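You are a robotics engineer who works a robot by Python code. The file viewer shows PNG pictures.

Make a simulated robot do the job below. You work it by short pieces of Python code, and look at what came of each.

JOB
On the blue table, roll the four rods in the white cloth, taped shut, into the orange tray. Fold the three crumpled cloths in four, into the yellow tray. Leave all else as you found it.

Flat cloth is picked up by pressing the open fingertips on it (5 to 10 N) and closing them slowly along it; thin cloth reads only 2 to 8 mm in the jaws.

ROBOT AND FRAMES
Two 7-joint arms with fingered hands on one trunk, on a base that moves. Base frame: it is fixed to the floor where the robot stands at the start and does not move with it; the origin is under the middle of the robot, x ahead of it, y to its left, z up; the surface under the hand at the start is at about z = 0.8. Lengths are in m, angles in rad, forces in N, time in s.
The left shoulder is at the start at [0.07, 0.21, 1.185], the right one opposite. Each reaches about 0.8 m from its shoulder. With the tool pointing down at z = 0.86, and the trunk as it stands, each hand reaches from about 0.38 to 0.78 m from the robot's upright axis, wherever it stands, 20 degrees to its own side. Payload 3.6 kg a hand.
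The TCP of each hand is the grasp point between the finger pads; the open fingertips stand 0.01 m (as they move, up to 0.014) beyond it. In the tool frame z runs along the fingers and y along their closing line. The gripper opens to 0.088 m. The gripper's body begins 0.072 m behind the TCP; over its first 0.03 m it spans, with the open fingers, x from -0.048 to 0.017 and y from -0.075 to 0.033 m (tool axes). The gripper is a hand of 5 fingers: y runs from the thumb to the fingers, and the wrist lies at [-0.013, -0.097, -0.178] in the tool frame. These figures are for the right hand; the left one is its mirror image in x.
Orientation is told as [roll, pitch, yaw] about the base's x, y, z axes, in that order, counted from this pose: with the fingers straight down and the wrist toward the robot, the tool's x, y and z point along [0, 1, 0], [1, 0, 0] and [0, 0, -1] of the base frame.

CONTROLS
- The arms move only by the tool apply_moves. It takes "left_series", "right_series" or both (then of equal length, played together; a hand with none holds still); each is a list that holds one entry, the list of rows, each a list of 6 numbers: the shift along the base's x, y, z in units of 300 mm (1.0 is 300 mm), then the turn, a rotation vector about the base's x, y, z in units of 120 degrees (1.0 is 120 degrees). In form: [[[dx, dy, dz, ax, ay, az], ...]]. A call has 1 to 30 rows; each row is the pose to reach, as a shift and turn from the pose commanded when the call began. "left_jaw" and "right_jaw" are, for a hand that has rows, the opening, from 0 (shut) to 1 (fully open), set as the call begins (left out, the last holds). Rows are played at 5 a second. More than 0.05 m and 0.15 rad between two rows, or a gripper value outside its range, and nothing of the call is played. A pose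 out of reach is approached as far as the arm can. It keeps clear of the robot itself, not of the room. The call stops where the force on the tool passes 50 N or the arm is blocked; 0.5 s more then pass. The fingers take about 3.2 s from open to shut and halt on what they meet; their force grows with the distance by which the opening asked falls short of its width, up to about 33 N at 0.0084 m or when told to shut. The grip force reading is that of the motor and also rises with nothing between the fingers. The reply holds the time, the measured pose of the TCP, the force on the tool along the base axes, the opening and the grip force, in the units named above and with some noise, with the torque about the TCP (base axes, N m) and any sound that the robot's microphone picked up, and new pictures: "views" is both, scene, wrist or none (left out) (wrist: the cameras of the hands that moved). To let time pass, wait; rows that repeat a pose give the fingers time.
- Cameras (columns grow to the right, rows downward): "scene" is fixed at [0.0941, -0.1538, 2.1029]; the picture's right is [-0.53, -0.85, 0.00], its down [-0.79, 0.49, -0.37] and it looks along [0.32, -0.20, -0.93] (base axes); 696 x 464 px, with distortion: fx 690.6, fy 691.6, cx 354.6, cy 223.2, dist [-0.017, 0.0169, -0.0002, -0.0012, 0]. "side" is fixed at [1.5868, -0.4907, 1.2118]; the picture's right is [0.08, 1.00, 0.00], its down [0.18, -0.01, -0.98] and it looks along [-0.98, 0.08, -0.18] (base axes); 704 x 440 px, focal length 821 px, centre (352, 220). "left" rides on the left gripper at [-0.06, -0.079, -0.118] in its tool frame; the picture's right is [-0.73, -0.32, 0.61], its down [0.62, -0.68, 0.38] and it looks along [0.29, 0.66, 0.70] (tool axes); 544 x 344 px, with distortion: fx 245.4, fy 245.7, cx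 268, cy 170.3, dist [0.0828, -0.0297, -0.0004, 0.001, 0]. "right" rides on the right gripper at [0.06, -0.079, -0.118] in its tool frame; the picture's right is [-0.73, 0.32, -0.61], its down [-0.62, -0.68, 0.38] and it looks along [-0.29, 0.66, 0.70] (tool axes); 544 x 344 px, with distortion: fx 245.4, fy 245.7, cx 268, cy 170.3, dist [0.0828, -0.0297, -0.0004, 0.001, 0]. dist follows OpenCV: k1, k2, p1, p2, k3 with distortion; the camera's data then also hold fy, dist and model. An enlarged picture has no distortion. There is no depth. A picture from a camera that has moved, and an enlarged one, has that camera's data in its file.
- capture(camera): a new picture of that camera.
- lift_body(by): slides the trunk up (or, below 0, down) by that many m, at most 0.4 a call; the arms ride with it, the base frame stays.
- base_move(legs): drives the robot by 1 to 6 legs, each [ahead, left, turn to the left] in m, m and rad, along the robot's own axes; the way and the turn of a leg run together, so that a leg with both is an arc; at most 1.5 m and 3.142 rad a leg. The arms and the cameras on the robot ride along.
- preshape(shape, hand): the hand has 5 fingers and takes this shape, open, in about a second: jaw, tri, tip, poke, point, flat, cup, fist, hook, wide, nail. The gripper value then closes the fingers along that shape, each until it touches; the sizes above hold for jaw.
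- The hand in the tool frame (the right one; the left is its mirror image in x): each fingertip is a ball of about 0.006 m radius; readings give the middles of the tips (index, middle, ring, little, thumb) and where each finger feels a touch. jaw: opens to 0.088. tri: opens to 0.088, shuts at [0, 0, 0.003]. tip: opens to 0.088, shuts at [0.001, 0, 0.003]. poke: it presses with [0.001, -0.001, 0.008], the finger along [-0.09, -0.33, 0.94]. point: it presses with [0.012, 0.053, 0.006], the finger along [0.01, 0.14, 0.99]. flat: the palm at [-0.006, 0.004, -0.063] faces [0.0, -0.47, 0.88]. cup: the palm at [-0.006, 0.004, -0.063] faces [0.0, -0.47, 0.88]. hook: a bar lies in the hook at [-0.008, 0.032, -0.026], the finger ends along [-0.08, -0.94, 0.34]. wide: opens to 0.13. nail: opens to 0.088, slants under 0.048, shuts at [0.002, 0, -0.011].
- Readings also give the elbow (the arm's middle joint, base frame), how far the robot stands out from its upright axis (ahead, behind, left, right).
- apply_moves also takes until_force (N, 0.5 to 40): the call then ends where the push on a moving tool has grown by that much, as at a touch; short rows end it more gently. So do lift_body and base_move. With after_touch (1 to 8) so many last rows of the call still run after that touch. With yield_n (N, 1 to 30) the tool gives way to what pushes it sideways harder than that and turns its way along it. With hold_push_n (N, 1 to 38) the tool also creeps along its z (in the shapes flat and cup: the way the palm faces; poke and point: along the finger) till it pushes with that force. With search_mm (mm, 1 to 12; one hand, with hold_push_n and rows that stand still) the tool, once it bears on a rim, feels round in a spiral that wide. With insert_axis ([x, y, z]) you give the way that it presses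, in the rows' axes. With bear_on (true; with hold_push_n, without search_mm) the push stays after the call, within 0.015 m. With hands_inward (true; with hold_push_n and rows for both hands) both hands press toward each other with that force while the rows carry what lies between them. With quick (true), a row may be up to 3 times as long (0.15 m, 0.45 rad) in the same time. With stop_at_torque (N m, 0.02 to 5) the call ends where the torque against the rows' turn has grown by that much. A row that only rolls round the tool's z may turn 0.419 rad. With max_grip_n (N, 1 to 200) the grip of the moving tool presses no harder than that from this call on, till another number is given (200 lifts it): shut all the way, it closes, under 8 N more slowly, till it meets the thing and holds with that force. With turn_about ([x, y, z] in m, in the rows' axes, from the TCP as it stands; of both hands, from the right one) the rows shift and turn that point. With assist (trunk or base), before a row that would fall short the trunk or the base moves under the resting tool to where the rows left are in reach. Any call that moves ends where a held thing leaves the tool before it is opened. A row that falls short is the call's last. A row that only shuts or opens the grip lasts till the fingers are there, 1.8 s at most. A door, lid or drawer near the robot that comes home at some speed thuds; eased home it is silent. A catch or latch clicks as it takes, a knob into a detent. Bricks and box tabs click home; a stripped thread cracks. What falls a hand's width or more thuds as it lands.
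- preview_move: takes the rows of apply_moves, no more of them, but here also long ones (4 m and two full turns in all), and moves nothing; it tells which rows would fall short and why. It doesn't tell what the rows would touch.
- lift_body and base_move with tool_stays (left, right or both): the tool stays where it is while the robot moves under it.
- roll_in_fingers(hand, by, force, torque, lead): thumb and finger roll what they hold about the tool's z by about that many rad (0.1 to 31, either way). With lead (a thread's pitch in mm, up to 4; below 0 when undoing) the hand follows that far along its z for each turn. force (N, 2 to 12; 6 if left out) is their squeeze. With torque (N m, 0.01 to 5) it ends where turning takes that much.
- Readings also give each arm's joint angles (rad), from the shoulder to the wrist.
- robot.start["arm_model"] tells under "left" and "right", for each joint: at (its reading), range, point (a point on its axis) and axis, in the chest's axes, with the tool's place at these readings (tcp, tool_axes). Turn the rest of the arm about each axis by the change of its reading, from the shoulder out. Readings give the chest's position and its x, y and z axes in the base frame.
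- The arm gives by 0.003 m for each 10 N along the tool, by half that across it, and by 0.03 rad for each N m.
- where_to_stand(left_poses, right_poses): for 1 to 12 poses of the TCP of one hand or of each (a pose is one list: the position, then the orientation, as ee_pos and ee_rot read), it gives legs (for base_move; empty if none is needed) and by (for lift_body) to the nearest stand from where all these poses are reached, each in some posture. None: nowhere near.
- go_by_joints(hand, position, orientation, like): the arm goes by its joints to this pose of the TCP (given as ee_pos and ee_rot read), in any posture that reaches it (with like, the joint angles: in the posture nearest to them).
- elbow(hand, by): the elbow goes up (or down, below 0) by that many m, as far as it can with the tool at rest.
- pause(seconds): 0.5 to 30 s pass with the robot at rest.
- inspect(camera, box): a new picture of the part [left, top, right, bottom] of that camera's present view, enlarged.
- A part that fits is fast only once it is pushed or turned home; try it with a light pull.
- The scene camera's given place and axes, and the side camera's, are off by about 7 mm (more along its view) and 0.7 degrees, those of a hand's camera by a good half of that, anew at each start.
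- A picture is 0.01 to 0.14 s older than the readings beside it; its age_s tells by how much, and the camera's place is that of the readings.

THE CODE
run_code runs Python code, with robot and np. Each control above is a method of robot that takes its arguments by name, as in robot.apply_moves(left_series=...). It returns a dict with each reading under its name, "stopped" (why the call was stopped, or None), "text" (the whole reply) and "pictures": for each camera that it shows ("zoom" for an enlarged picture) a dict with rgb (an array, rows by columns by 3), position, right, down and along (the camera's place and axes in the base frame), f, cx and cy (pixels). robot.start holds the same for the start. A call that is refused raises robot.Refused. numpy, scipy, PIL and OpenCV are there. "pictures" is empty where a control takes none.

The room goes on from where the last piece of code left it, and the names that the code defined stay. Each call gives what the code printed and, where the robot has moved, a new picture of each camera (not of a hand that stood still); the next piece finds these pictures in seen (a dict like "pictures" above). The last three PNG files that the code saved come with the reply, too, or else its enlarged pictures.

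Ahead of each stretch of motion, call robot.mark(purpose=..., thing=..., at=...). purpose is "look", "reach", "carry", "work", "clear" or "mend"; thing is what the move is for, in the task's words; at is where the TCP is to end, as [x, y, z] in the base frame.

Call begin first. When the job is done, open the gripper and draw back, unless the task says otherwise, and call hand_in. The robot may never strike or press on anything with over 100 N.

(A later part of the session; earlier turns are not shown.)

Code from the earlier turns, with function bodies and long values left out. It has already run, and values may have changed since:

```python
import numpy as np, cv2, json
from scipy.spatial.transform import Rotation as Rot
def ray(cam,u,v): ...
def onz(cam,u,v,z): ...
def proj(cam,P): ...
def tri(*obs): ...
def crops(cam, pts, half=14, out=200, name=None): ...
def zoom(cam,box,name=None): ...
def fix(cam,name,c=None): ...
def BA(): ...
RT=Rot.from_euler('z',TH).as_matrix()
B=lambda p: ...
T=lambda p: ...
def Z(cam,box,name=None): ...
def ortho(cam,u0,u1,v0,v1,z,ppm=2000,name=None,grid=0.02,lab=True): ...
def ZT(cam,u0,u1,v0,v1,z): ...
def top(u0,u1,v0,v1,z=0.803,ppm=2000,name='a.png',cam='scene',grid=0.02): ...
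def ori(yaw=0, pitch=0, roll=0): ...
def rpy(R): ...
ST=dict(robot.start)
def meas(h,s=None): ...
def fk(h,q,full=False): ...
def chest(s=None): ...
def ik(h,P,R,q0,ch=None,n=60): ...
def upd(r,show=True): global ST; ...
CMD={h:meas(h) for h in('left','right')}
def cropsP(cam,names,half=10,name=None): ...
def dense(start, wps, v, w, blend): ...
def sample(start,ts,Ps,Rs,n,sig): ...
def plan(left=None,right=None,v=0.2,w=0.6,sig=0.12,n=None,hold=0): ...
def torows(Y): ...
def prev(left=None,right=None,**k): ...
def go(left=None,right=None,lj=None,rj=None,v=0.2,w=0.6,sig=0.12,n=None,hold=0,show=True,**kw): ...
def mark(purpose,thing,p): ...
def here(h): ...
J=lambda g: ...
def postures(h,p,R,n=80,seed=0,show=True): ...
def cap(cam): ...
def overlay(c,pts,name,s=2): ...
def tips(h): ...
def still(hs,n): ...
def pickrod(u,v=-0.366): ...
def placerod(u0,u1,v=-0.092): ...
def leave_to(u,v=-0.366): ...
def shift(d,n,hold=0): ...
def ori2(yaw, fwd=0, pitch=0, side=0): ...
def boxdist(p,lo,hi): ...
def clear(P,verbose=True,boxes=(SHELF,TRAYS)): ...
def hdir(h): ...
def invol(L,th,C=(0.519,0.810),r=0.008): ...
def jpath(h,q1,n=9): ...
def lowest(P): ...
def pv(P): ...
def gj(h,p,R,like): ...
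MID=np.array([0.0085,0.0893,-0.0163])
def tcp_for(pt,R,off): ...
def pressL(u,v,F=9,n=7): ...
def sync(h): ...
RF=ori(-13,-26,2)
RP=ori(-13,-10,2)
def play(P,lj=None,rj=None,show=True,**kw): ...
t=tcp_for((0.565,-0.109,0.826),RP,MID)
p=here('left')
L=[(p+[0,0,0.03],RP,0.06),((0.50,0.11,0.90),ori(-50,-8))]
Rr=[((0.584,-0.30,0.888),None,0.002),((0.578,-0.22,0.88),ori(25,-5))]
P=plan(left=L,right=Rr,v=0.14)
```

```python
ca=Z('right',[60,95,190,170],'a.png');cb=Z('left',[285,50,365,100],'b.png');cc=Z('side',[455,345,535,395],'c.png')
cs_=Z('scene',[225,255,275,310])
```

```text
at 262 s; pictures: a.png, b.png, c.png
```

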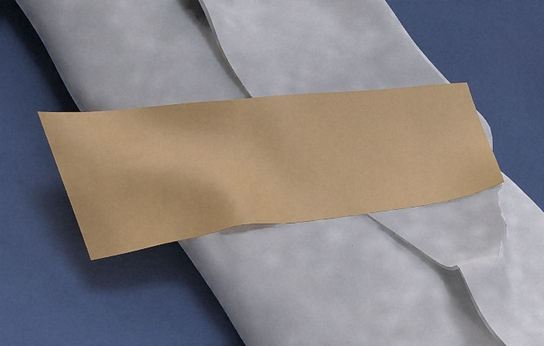

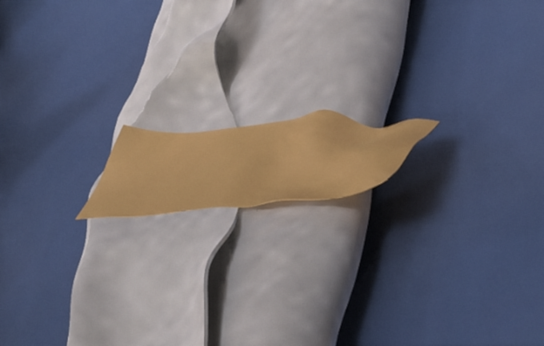

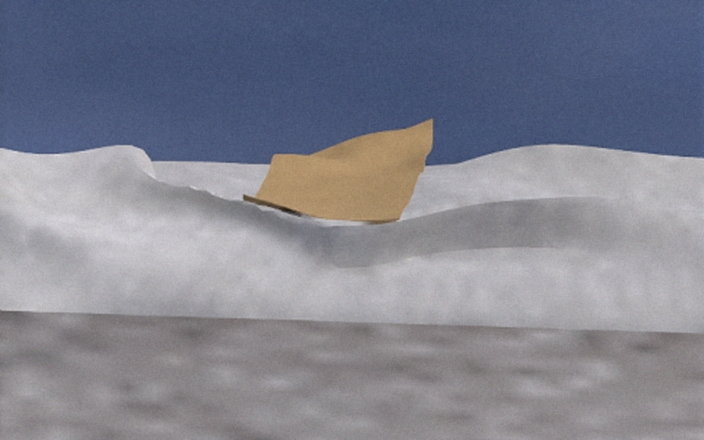

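```python
r=upd(robot.preshape(shape='jaw',hand='left'));sync('left')
RGl=ori(-16,-2.5);RGr=ori(19,-2.5)
L=[((0.572,-0.02,0.86),RGl),((0.575,-0.033,0.835),RGl,0.05)]
Rr=[((0.581,-0.16,0.862),RGr),((0.581,-0.147,0.835),RGr,0.05)]
P=plan(left=L,right=Rr,v=0.12);pv(P)
P2=plan(left=L+[((0.55,-0.03,1.12),ori(-16,-15)),((0.745,-0.03,1.13),),((0.745,-0.03,1.085),)],right=Rr+[((0.55,-0.144,1.12),ori(19,-15)),((0.748,-0.144,1.13),),((0.748,-0.144,1.085),)]);pv(P2)
```

```text
t=262.9 stop=None
  l [0.5005 0.1099 0.8983] ypr [-49.8  -8.1   0.1] F [-0.4 -0.7 -0.9] gap 0.0806 grip 0.1
  r [ 0.578  -0.2179  0.8807] ypr [25. -5. -0.] F [-0.2  0.1  0.2] gap 0.0826 grip 0.1
['every row is in reach'] 12
left shelf clearance (np.float64(0.117), 6, 3) ik err 0.0002 q [ 0.64  0.39 -0.84  1.65  0.36 -1.21  0.57] elbow [0.2686 0.2074 0.9635]
right shelf clearance (np.float64(0.096), 0, 3) ik err 0.0001 q [ 1.42  0.47 -1.94  1.59  0.68 -0.79  1.29] elbow [ 0.36   -0.4245  1.1354]
hands apart 0.01 11
left table clearance (np.float64(0.032), 11, 5)
right table clearance (np.float64(0.032), 11, 5)
['every row is in reach'] 23
left shelf clearance (np.float64(-0.01), 22, 5) ik err 0.0002 q [ 1.47  0.31 -1.18  1.06  0.91 -1.    0.48] elbow [0.3783 0.1805 1.1653]
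right shelf clearance (np.float64(-0.01), 22, 5) ik err 0.0002 q [ 1.72  0.28 -1.71  0.99  1.31 -0.74  0.56] elbow [ 0.3789 -0.367   1.2285]
hands apart 0.019 6
left table clearance (np.float64(0.039), 7, 5)
right table clearance (np.float64(0.039), 5, 5)
at 263 s; pictures: scene, side
```

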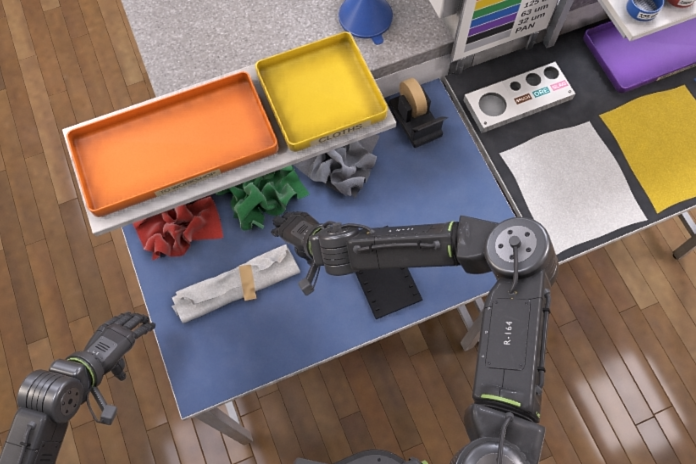

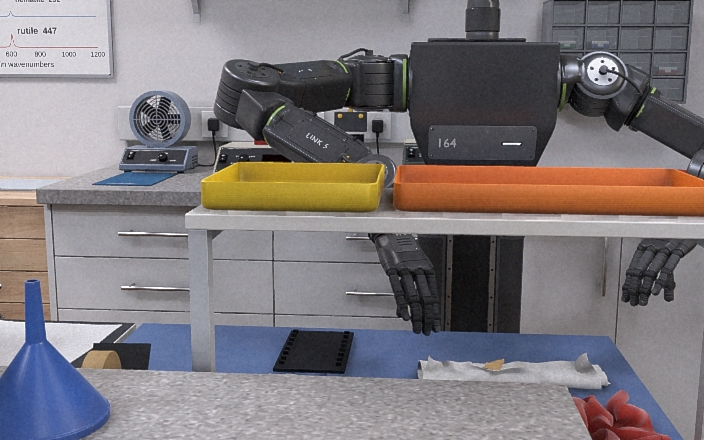

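```python
mark('reach','roll',(0.581,-0.147,0.811))
L.append(((0.575,-0.033,0.813),RGl,0.04));Rr.append(((0.581,-0.147,0.813),RGr,0.04))
go(left=L,right=Rr,v=0.12,lj=1.0,rj=1.0)
r=play(still(['left','right'],3),hold_push_n=7)
print([T(p) for p in tips('left')],[T(p) for p in tips('right')])
Z('side',[400,300,620,400],'a.png');
```

```text
t=266.8 stop=None
  l [ 0.5745 -0.0332  0.8132] ypr [-16.2  -2.2  -0.1] F [-0.4 -0.7 -0.1] gap 0.0799 grip 0.1
  r [ 0.581  -0.1478  0.8128] ypr [18.9 -2.5 -0.2] F [-0.2  0.1  0.2] gap 0.0826 grip 0.0
t=268.1 stop=None
  l [ 0.5751 -0.0339  0.8077] ypr [-16.2  -2.2  -0.1] F [-0.  -1.2  6.4] gap 0.0797 grip 0.1
  r [ 0.5814 -0.1465  0.8079] ypr [18.9 -2.3 -0.2] F [0.7 0.2 5.3] gap 0.0879 grip 0.0
   ['left_touch: [-, [0.0079, 0.0535, 0.0087], -, -, [0.0002, -0.0519, 0.0054]]', 'right_touch: [-, [-0.0057, 0.0532, 0.0102], -, -, [-0.0009, -0.0508, 0.006]]']
[array([ 0.6219, -0.0525,  0.8069]), array([ 0.6259, -0.0386,  0.8068]), array([ 0.6296, -0.0244,  0.8097]), array([ 0.6309, -0.012 ,  0.8246]), array([ 0.5265, -0.0194,  0.8043])] [array([ 0.6262, -0.1257,  0.8075]), array([ 0.6321, -0.1394,  0.8065]), array([ 0.6359, -0.1524,  0.8093]), array([ 0.6375, -0.1655,  0.8255]), array([ 0.5336, -0.1635,  0.8051])]
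at 268 s; pictures: scene, right, left, side, a.png
```

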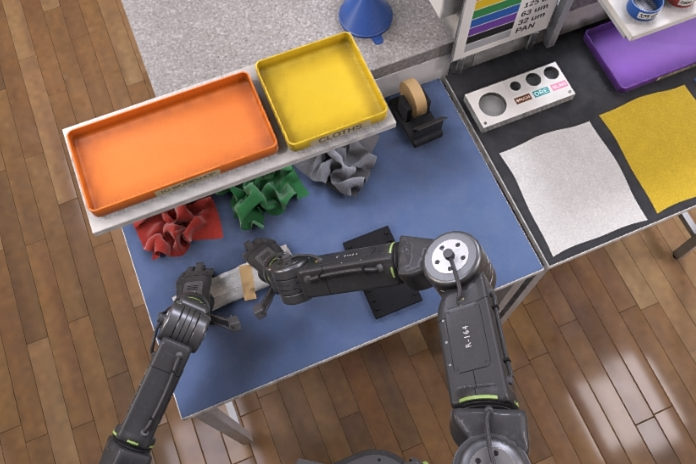

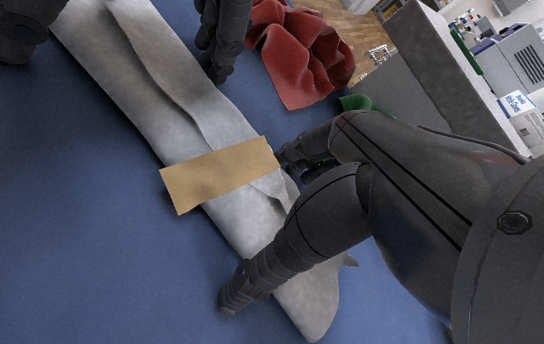

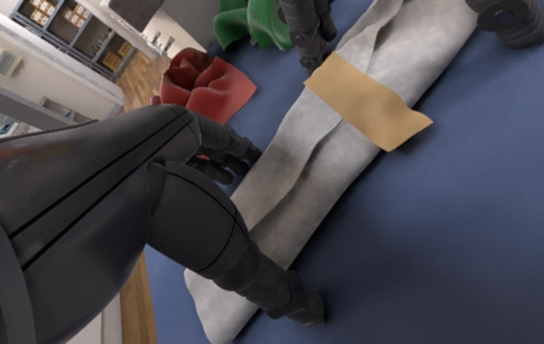

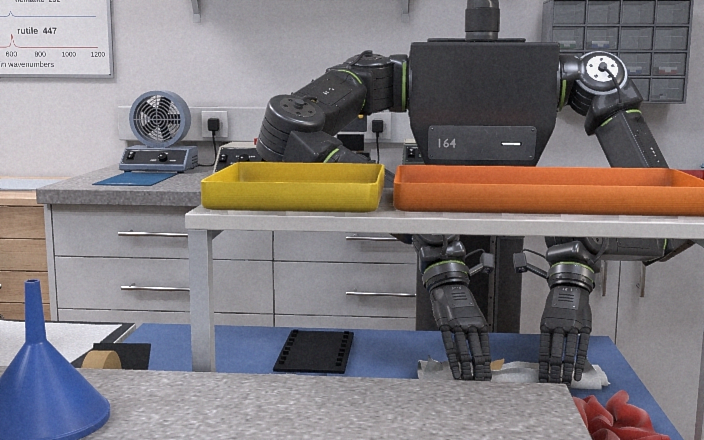

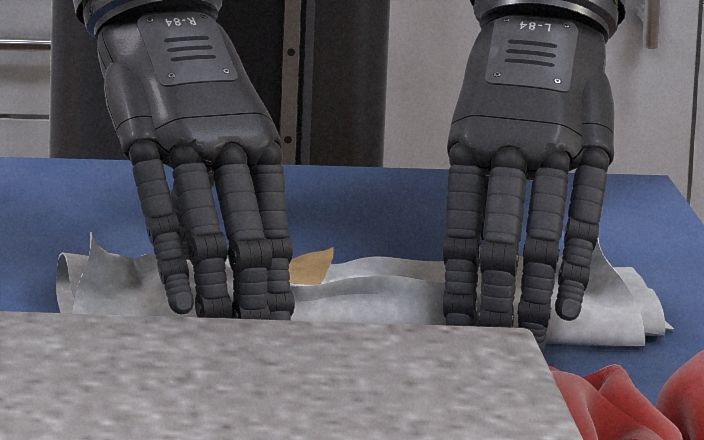

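```python
r=play(still(['left','right'],18),lj=0,rj=0,hold_push_n=7,max_grip_n=30)
print(ST['left_fingertips'],ST['right_fingertips'])
print([T(p) for p in tips('left')],[T(p) for p in tips('right')])
Z('side',[400,300,620,400],'a.png');Z('right',[60,0,360,344],'b.png');Z('left',[170,0,480,344],'c.png');
```

```text
t=278.7 stop=None
  l [ 0.5759 -0.033   0.8127] ypr [-15.9  -2.4  -0.1] F [1.8 0.6 6.9] gap 0.0036 grip 30.1
  r [ 0.5819 -0.1461  0.8113] ypr [18.7 -2.8 -0.2] F [-0.2  0.1  6.9] gap 0.0024 grip 29.7
   ['left_touch: [[-0.0082, 0.0049, -0.016], -, -, -, [-0.0027, -0.0218, -0.0189]]', 'right_touch: [[0.0081, 0.003, -0.0169], -, -, -, [0.004, -0.0183, 0.0032]]']
[[-0.0052, 0.0036, 0.0041], [0.0088, -0.0011, 0.0027], [0.0228, -0.0005, -0.0024], [0.0357, -0.0003, -0.0104], [-0.0055, -0.0221, 0.0021]] [[0.0061, 0.0009, 0.0034], [-0.0092, -0.0013, 0.0024], [-0.0234, -0.0001, -0.0015], [-0.0353, -0.0007, -0.0101], [0.0045, -0.0235, 0.0017]]
[array([ 0.5781, -0.039 ,  0.8088]), array([ 0.5774, -0.0242,  0.8099]), array([ 0.5816, -0.0109,  0.815 ]), array([0.585 , 0.0016, 0.823 ]), array([ 0.5533, -0.0322,  0.8097])] [array([ 0.581 , -0.14  ,  0.8079]), array([ 0.5837, -0.1552,  0.8089]), array([ 0.5892, -0.1683,  0.8129]), array([ 0.5921, -0.1799,  0.8215]), array([ 0.5583, -0.1493,  0.8084])]
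at 279 s; pictures: scene, right, left, side, a.png, b.png, c.png
```

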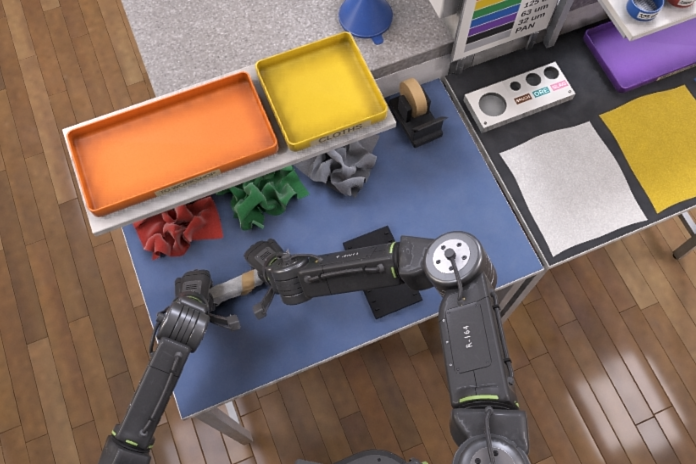

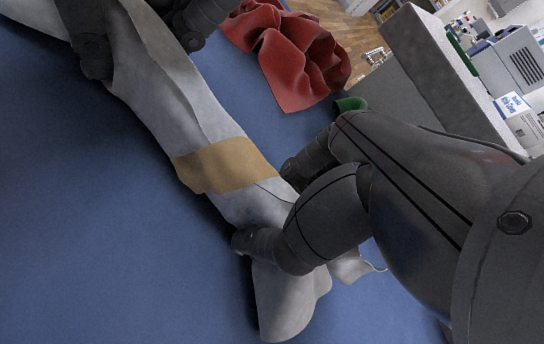

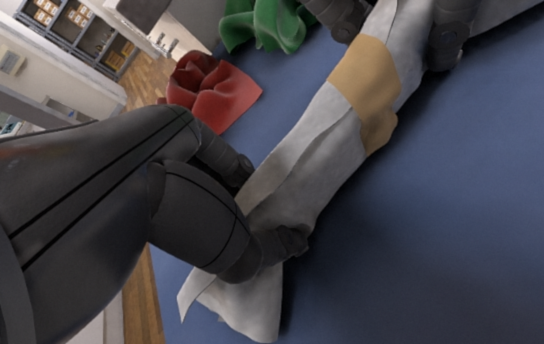

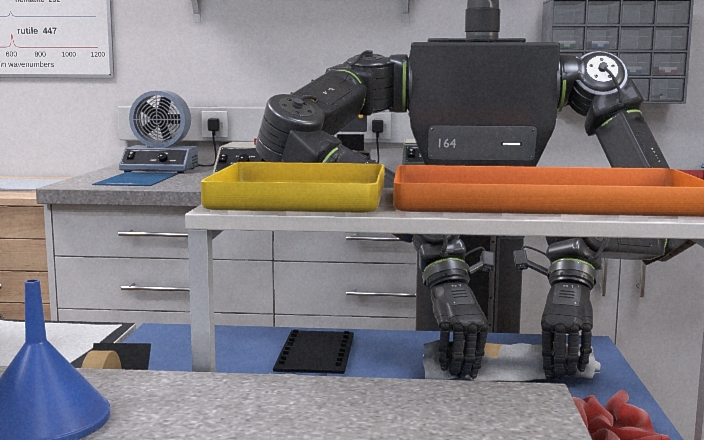

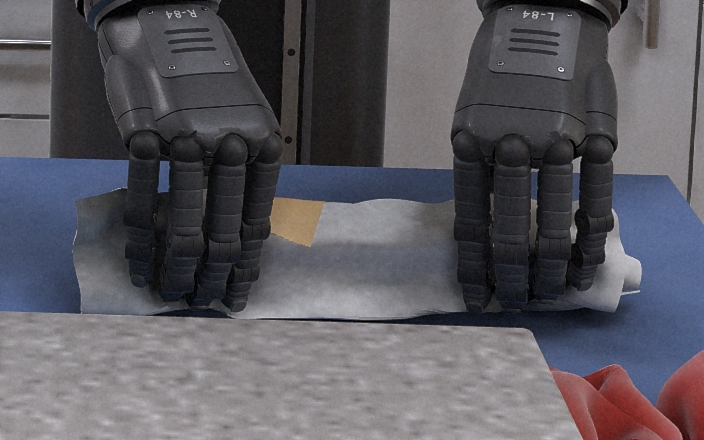

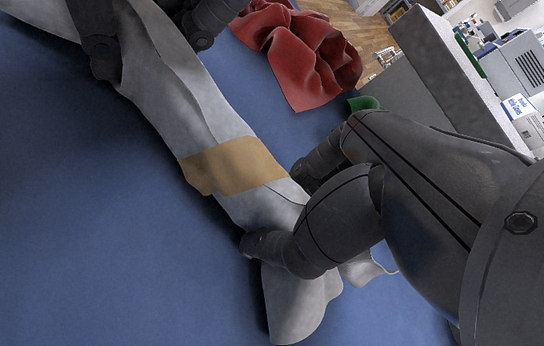

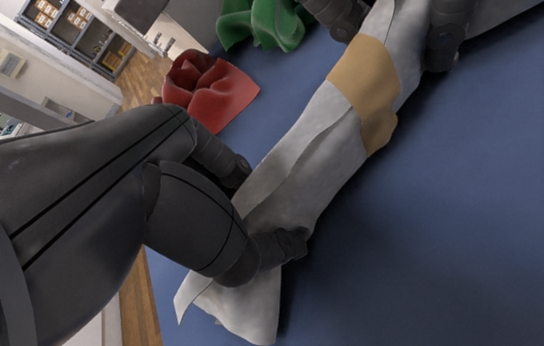

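```python
mark('carry','roll',(0.748,-0.144,1.085))
pl=here('left');pr=here('right')
go(left=[(pl+[-0.003,0,0.025],None,0.025)],right=[(pr+[-0.003,0,0.025],None,0.025)],sig=0.12,hold=2)
print(ST['left_fingertips'],ST['right_fingertips'])
Z('side',[400,280,620,400],'a.png');
```

```text
t=280.9 stop=None
  l [ 0.572  -0.0335  0.8333] ypr [-16.1  -2.1  -0.1] F [-0.6 -0.2 -4.1] gap 0.0031 grip 30.2
  r [ 0.5785 -0.1464  0.8329] ypr [18.7 -2.5 -0.2] F [-0.4 -0.5 -2.7] gap 0.0015 grip 30.1
   ['left_touch: [[-0.0071, -0.0012, -0.0031], -, -, -, [-0.0043, -0.0139, -0.0044]]', 'right_touch: [-, -, -, -, [0.0045, -0.0152, -0.0046]]']
[[-0.0054, 0.0003, 0.0032], [0.0091, -0.0045, 0.0023], [0.0228, -0.0005, -0.0024], [0.0357, -0.0003, -0.0104], [-0.0069, -0.0178, 0.0005]] [[0.005, 0.0004, 0.003], [-0.0094, -0.0052, 0.0016], [-0.0234, -0.0001, -0.0015], [-0.0353, -0.0007, -0.0101], [0.0051, -0.0174, 0.0006]]
at 281 s; pictures: scene, right, left, side, a.png
```

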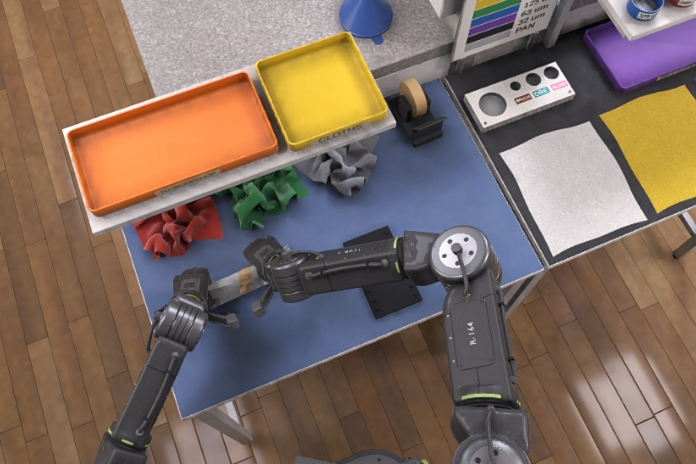

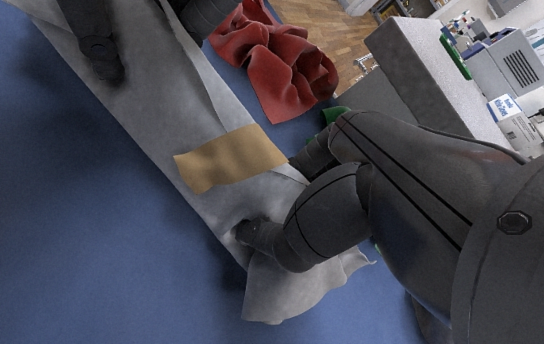

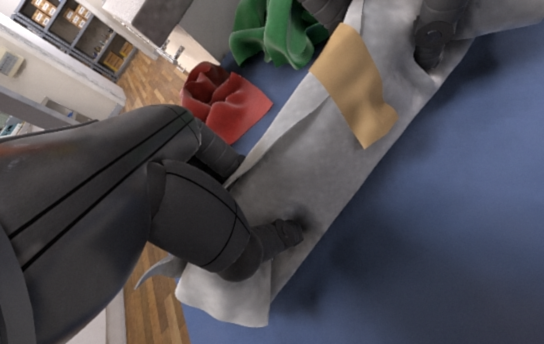

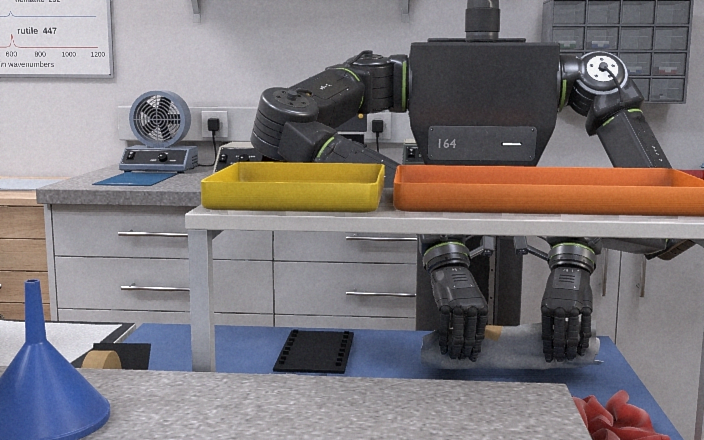

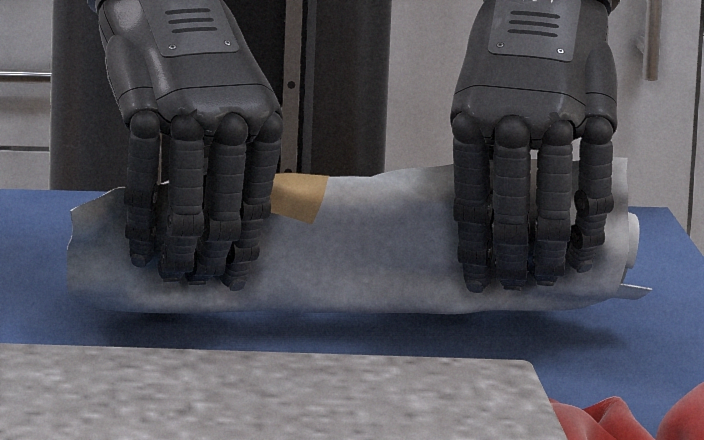

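```python
def rotv(R,deg): return RT@Rot.from_euler('y',deg,degrees=True).as_matrix()@RT.T@R
pl=here('left');pr=here('right');Rl=CMD['left'][1];Rr_=CMD['right'][1];off=pr-pl;print(off)
def both(wps):
    return [(np.array(p),rotv(Rl,a))+tuple(x) for p,a,*x in wps],[(np.array(p)+off,rotv(Rr_,a))+tuple(x) for p,a,*x in wps]
W=[((0.555,-0.031,0.93),-6),((0.555,-0.030,1.10),-12),((0.60,-0.030,1.150),-10),((0.725,-0.030,1.150),-5),((0.728,-0.030,1.112),-5,0.06)]
L,Rr=both(W);P=plan(left=L,right=Rr,v=0.115,sig=0.18);pv(P)
```

```text
[ 0.0055 -0.1134 -0.0024]
['every row is in reach'] 26
left shelf clearance (np.float64(0.012), 25, 5) ik err 0.0002 q [ 1.58  0.28 -1.23  1.    1.05 -1.16  0.43] elbow [0.3826 0.1687 1.1976]
right shelf clearance (np.float64(0.01), 25, 5) ik err 0.0002 q [ 1.76  0.22 -1.63  0.9   1.4  -0.96  0.43] elbow [ 0.381  -0.3493  1.2417]
hands apart 0.01 0
left table clearance (np.float64(0.036), 0, 5)
right table clearance (np.float64(0.034), 0, 5)
at 284 s; pictures: scene, side
```

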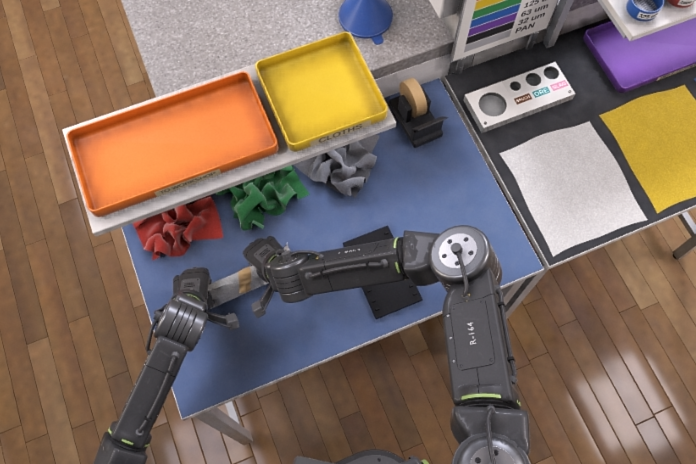

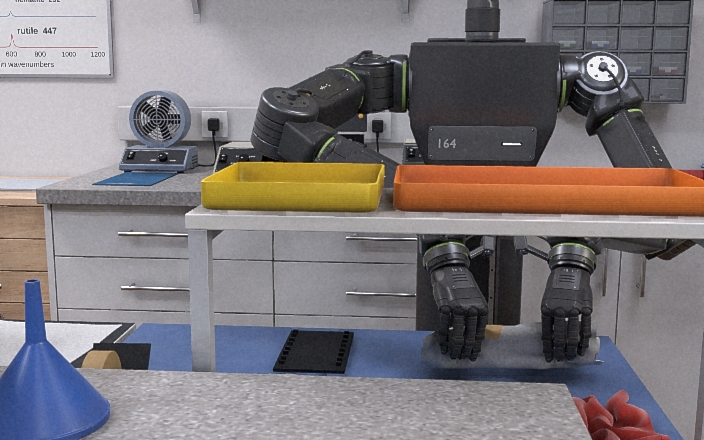

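```python
r=play(P)
print(ST['left_fingertips'],ST['right_fingertips'])
top(0.64,0.86,-0.27,0.10,1.10,2500,'a.png');Z('side',[380,60,704,230],'b.png');
```

```text
t=290.3 stop=None
  l [ 0.7267 -0.03    1.1107] ypr [-16.5  -7.    1.2] F [ 0.4 -1.8 -3.9] gap 0.0027 grip 30.0
  r [ 0.733  -0.1428  1.1102] ypr [18.8 -7.3 -1.8] F [-0.6  1.6 -1.6] gap 0.0024 grip 30.4
   ['left_touch: [[-0.008, -0.0013, -0.005], -, -, -, [-0.0053, -0.0129, -0.0044]]', 'right_touch: [[0.0071, -0.0018, -0.0048], -, -, -, [0.0047, -0.0143, -0.0059]]']
[[-0.0054, -0.0001, 0.0031], [0.0092, -0.0054, 0.0013], [0.0228, -0.0005, -0.0024], [0.0357, -0.0003, -0.0104], [-0.0065, -0.0155, 0.0003]] [[0.0052, -0.001, 0.0014], [-0.0091, -0.0053, 0.0008], [-0.0234, -0.0001, -0.0015], [-0.0353, -0.0007, -0.0101], [0.0061, -0.0165, 0.0008]]
at 291 s; pictures: scene, right, left, side, a.png, b.png
```

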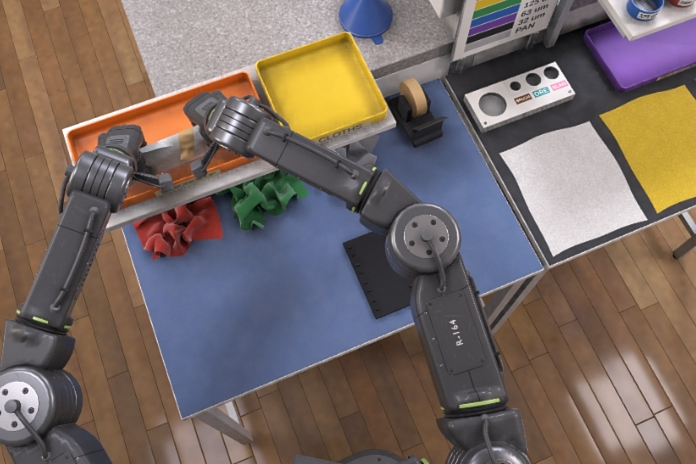

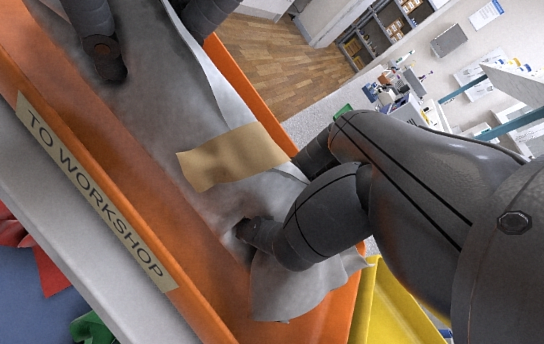

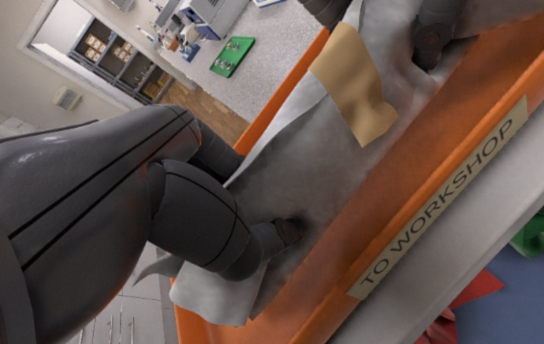

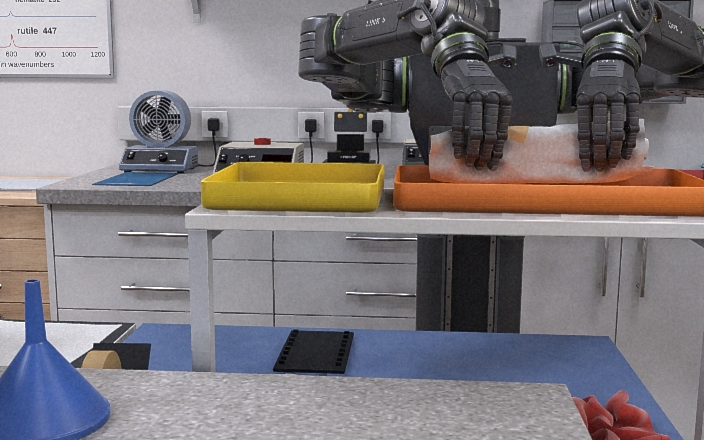

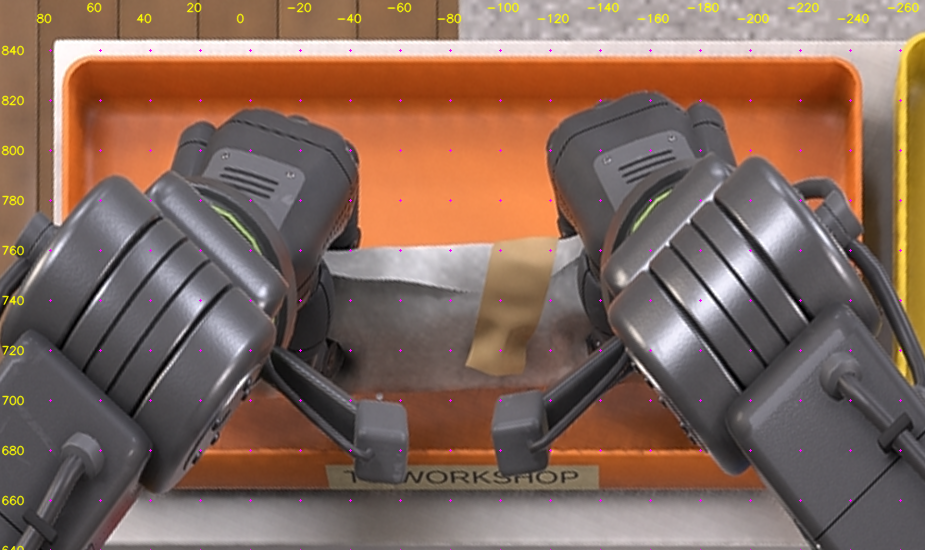

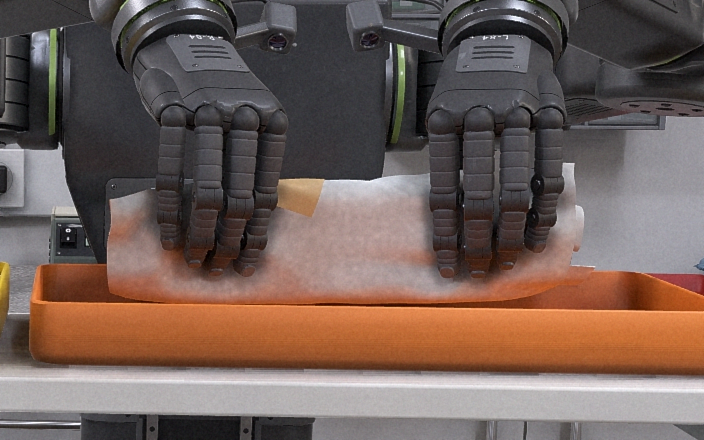

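```python
pl=here('left');pr=here('right')
go(left=[(pl+[0.004,0,-0.016],None,0.025),(pl+[0.010,0,-0.024],None,0.015)],right=[(pr+[0.004,0,-0.016],None,0.025),(pr+[0.010,0,-0.024],None,0.015)],sig=0.1,hold=1)
print([T(p) for p in tips('left')],[T(p) for p in tips('right')])
Z('side',[380,90,704,230],'b.png');
```

```text
t=294.8 stop=None
  l [ 0.732  -0.0303  1.0964] ypr [-16.5  -7.1   1.1] F [-3.8 -0.9 13.4] gap 0.0031 grip 30.2
  r [ 0.7377 -0.1437  1.0967] ypr [18.7 -7.2 -1.7] F [-2.6  0.7 17.1] gap 0.0020 grip 29.6
   ['left_touch: [[-0.0072, -0.0014, -0.0048], -, -, -, [-0.0042, -0.0133, -0.0017]]', 'right_touch: [[0.0076, -0.0016, -0.0054], -, -, -, [0.0055, -0.0149, -0.0024]]']
[array([ 0.7308, -0.0355,  1.0932]), array([ 0.7297, -0.0199,  1.0946]), array([ 0.7377, -0.0082,  1.0991]), array([0.7405, 0.0042, 1.1074]), array([ 0.7155, -0.0321,  1.0941])] [array([ 0.7364, -0.1384,  1.0932]), array([ 0.7357, -0.154 ,  1.0955]), array([ 0.7448, -0.1659,  1.0989]), array([ 0.7469, -0.1775,  1.1077]), array([ 0.7216, -0.1426,  1.0941])]
at 295 s; pictures: scene, right, left, side, b.png
```

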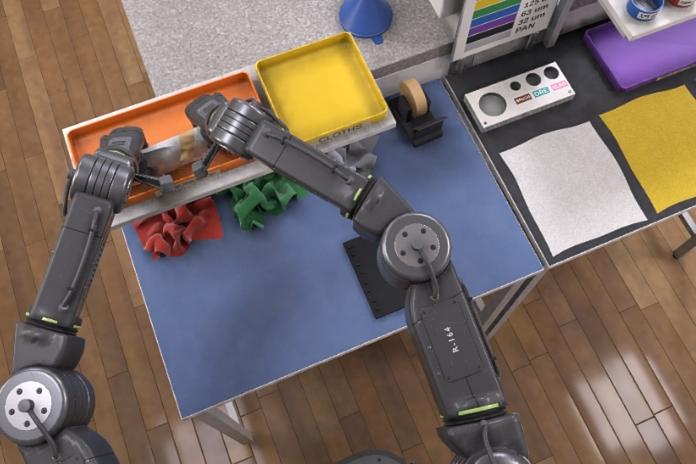

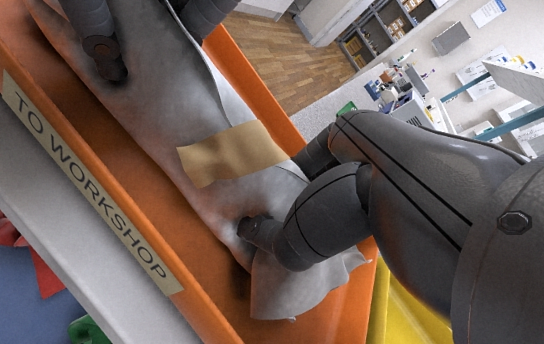

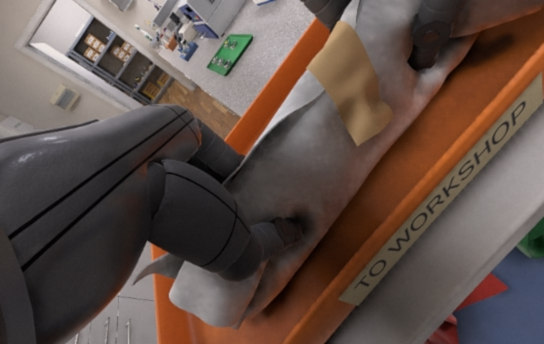

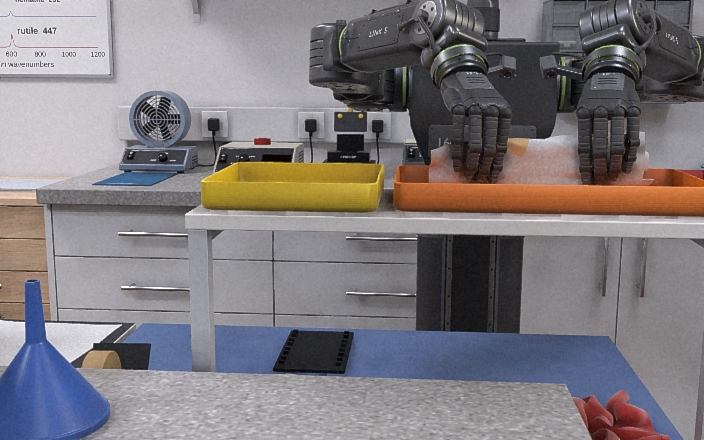

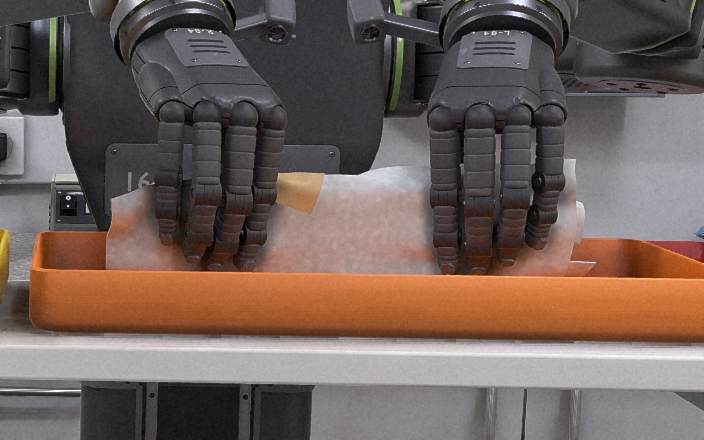

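```python
mark('clear','roll',(0.74,-0.144,1.15))
pl=here('left');pr=here('right');print(pl,pr)
d=[([0.0,0,0.006],0.015),([0.008,0,0.002],0.01),([0.016,0,0.0],0.008)]
go(left=[(pl+a,None,s) for a,s in d],right=[(pr+a,None,s) for a,s in d],sig=0.08,lj=J(0.072),rj=J(0.072),hold=1)
print([T(p) for p in tips('left')],[T(p) for p in tips('right')])
```

```text
[ 0.738 -0.03   1.088] [ 0.743  -0.1428  1.0862]
t=298.4 stop=None
  l [ 0.7506 -0.0302  1.0884] ypr [-16.5  -6.9   1.5] F [-3.7 -0.9  2.1] gap 0.0716 grip 0.0
  r [ 0.7566 -0.1434  1.0879] ypr [18.9 -6.9 -1.8] F [-3.7 -0.1  4.5] gap 0.0712 grip 0.1
   ['right_touch: [-, -, -, -, [0.0032, -0.0496, 0.0077]]']
[array([ 0.7896, -0.047 ,  1.0903]), array([ 0.7942, -0.0323,  1.0892]), array([ 0.7972, -0.0197,  1.0944]), array([ 0.7997, -0.0076,  1.1071]), array([ 0.71  , -0.0184,  1.0818])] [array([ 0.7949, -0.1252,  1.0898]), array([ 0.7997, -0.1392,  1.0909]), array([ 0.803 , -0.1523,  1.0944]), array([ 0.8062, -0.1643,  1.1064]), array([ 0.7157, -0.1581,  1.0806])]
at 298 s; pictures: scene, right, left, side
```

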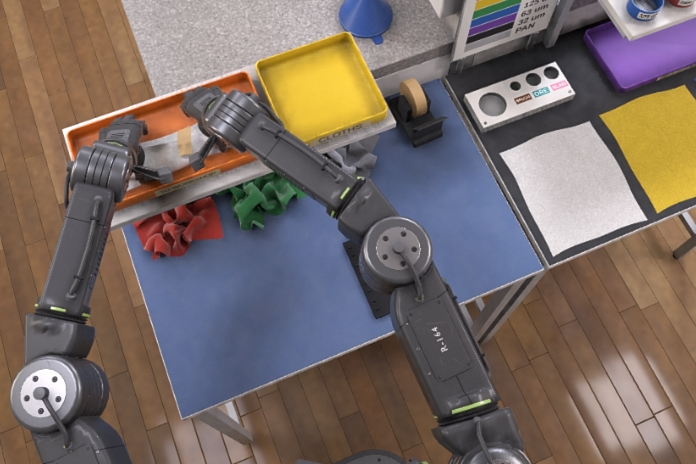

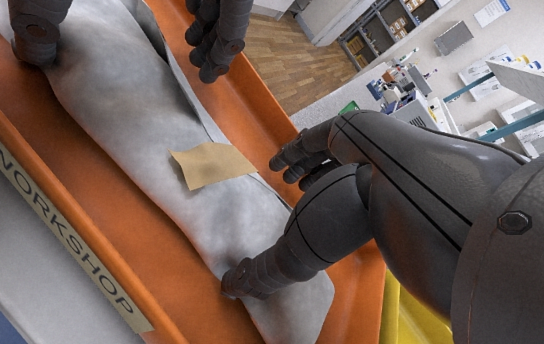

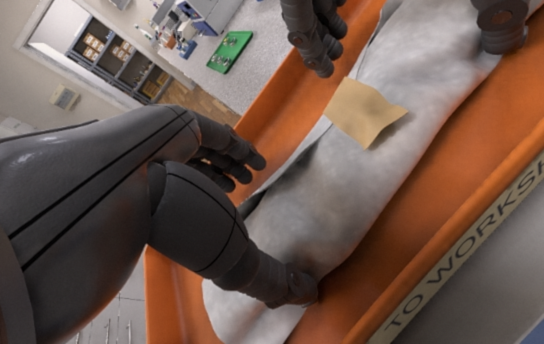

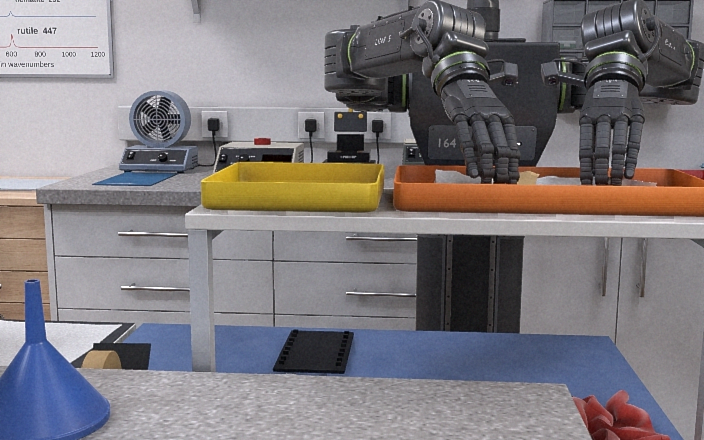

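```python
pl=here('left');pr=here('right')
L=[(pl+[-0.008,0,0.02],None,0.05),(pl+[-0.012,0.005,0.06],None,0.1),((0.66,0.0,1.155),ori(-18,-10))]
Rr=[(pr+[-0.008,0,0.02],None,0.05),(pr+[-0.012,-0.005,0.06],None,0.1),((0.66,-0.19,1.155),ori(20,-10))]
go(left=L,right=Rr,v=0.12)
top(0.64,0.86,-0.27,0.10,1.088,2500,'a.png');Z('right',[60,30,330,260],'b.png');Z('left',[200,30,460,260],'c.png');
```

```text
t=302.3 stop=None
  l [ 0.6589 -0.0006  1.153 ] ypr [-18.2  -9.9   0.1] F [-0.2 -0.7 -0.6] gap 0.0709 grip 0.1
  r [ 0.6608 -0.1915  1.1538] ypr [19.8 -9.8 -0.4] F [-0.5  0.6 -0.3] gap 0.0731 grip 0.0
at 302 s; pictures: scene, right, left, side, a.png, b.png, c.png
```

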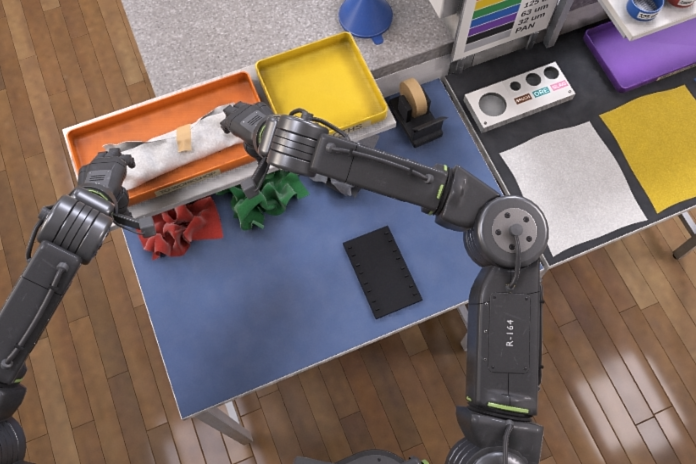

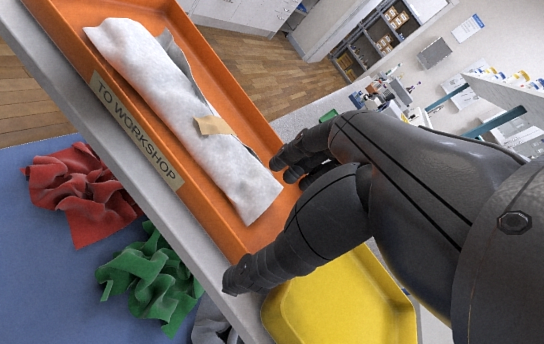

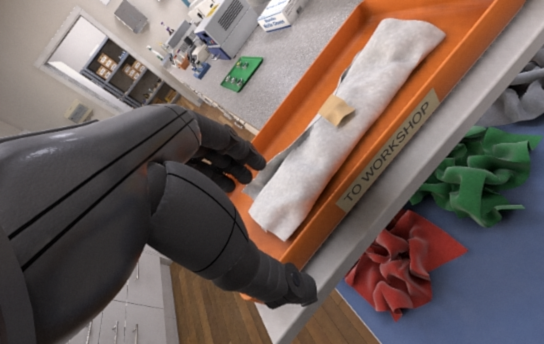

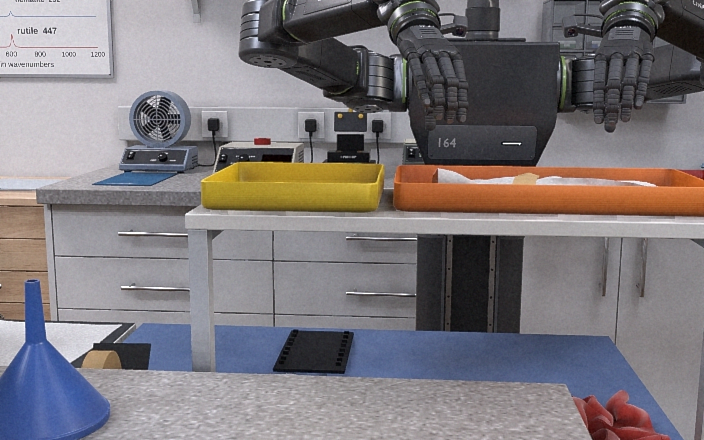

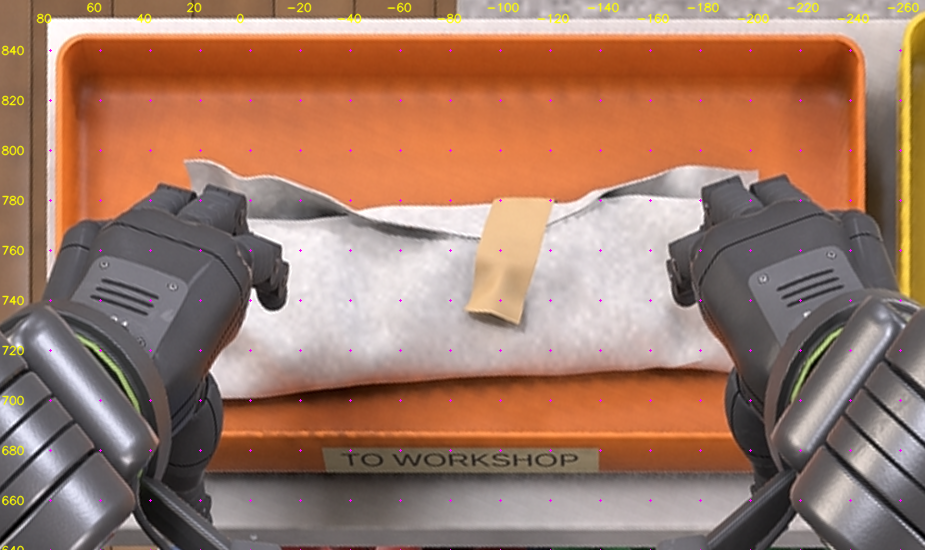

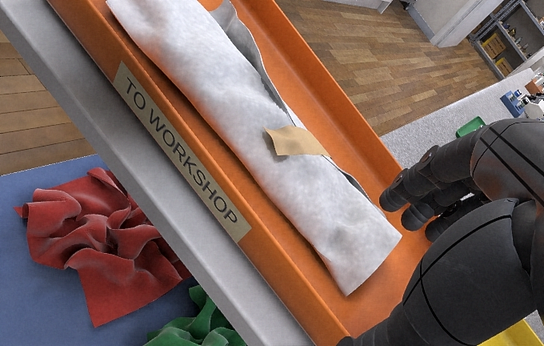

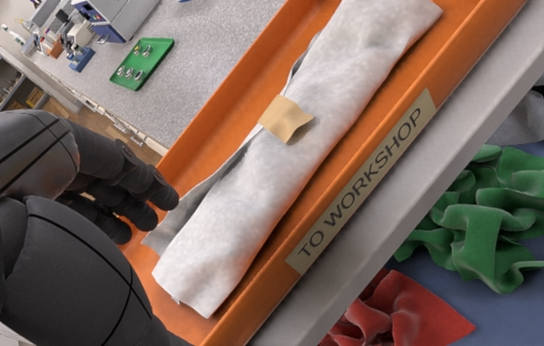

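```python
ca=Z('right',[180,100,250,150],'a.png');cb=Z('left',[305,85,370,140],'b.png');cc=Z('side',[490,160,570,200],'c.png')
```

```text
at 302 s; pictures: a.png, b.png, c.png
```

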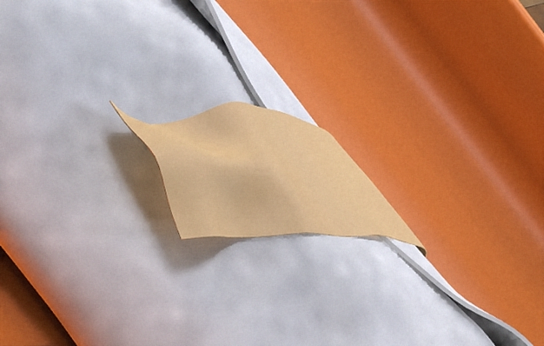

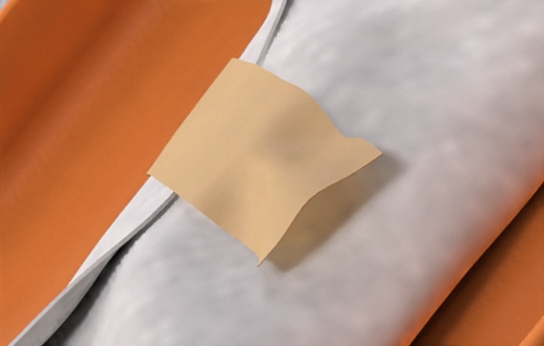

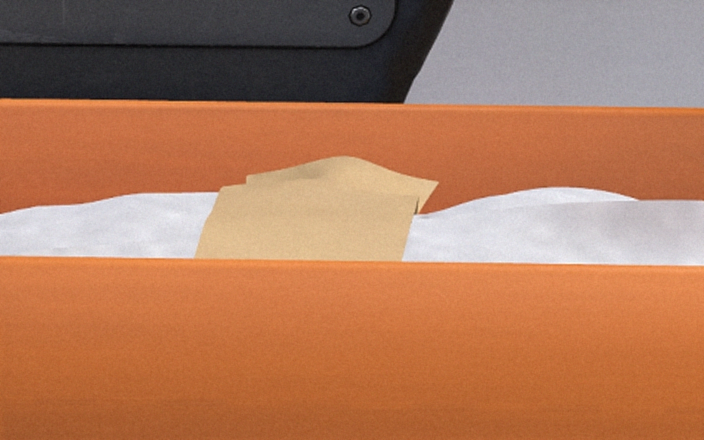

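```python
a,e1=tri((ca,110,101),(cb,258,266));b,e2=tri((ca,181,238),(cb,383,152));print(T(a),T(b),e1,e2)
m=(T(a)+T(b))/2
RPr=ori(5,-8)
tg=np.array([m[0]+0.007,m[1]+0.001,1.108]);print(tg)
mark('work','tape',(tg[0],tg[1],1.097))
L=[((0.56,0.05,1.15),ori(-22,-12)),((0.52,0.09,1.08),ori(-25,-12))]
Rr=[((0.70,-0.14,1.15),ori(12,-9),0.04),(tg+[0,0,0.02],RPr,0.045),(tg,RPr,0.03)]
P=plan(left=L,right=Rr,v=0.08);pv(P)
```

```text
[ 0.7273 -0.0861  1.0998] [ 0.7212 -0.1084  1.1002] [0.0006, 0.0006] [0.0006, 0.0006]
[ 0.7313 -0.0963  1.108 ]
['every row is in reach'] 20
left shelf clearance (np.float64(0.054), 1, 5) ik err 0.0002 q [ 1.57  1.17 -1.4   2.16  1.16 -1.    0.67] elbow [0.2247 0.3829 1.1907]
right shelf clearance (np.float64(0.008), 19, 5) ik err 0.0002 q [ 1.78  0.06 -1.69  0.83  1.25 -1.04  0.81] elbow [ 0.3824 -0.2992  1.2469]
hands apart 0.098 1
left table clearance (np.float64(0.283), 19, 5)
right table clearance (np.float64(0.308), 19, 5)
at 302 s; pictures: scene, side
```

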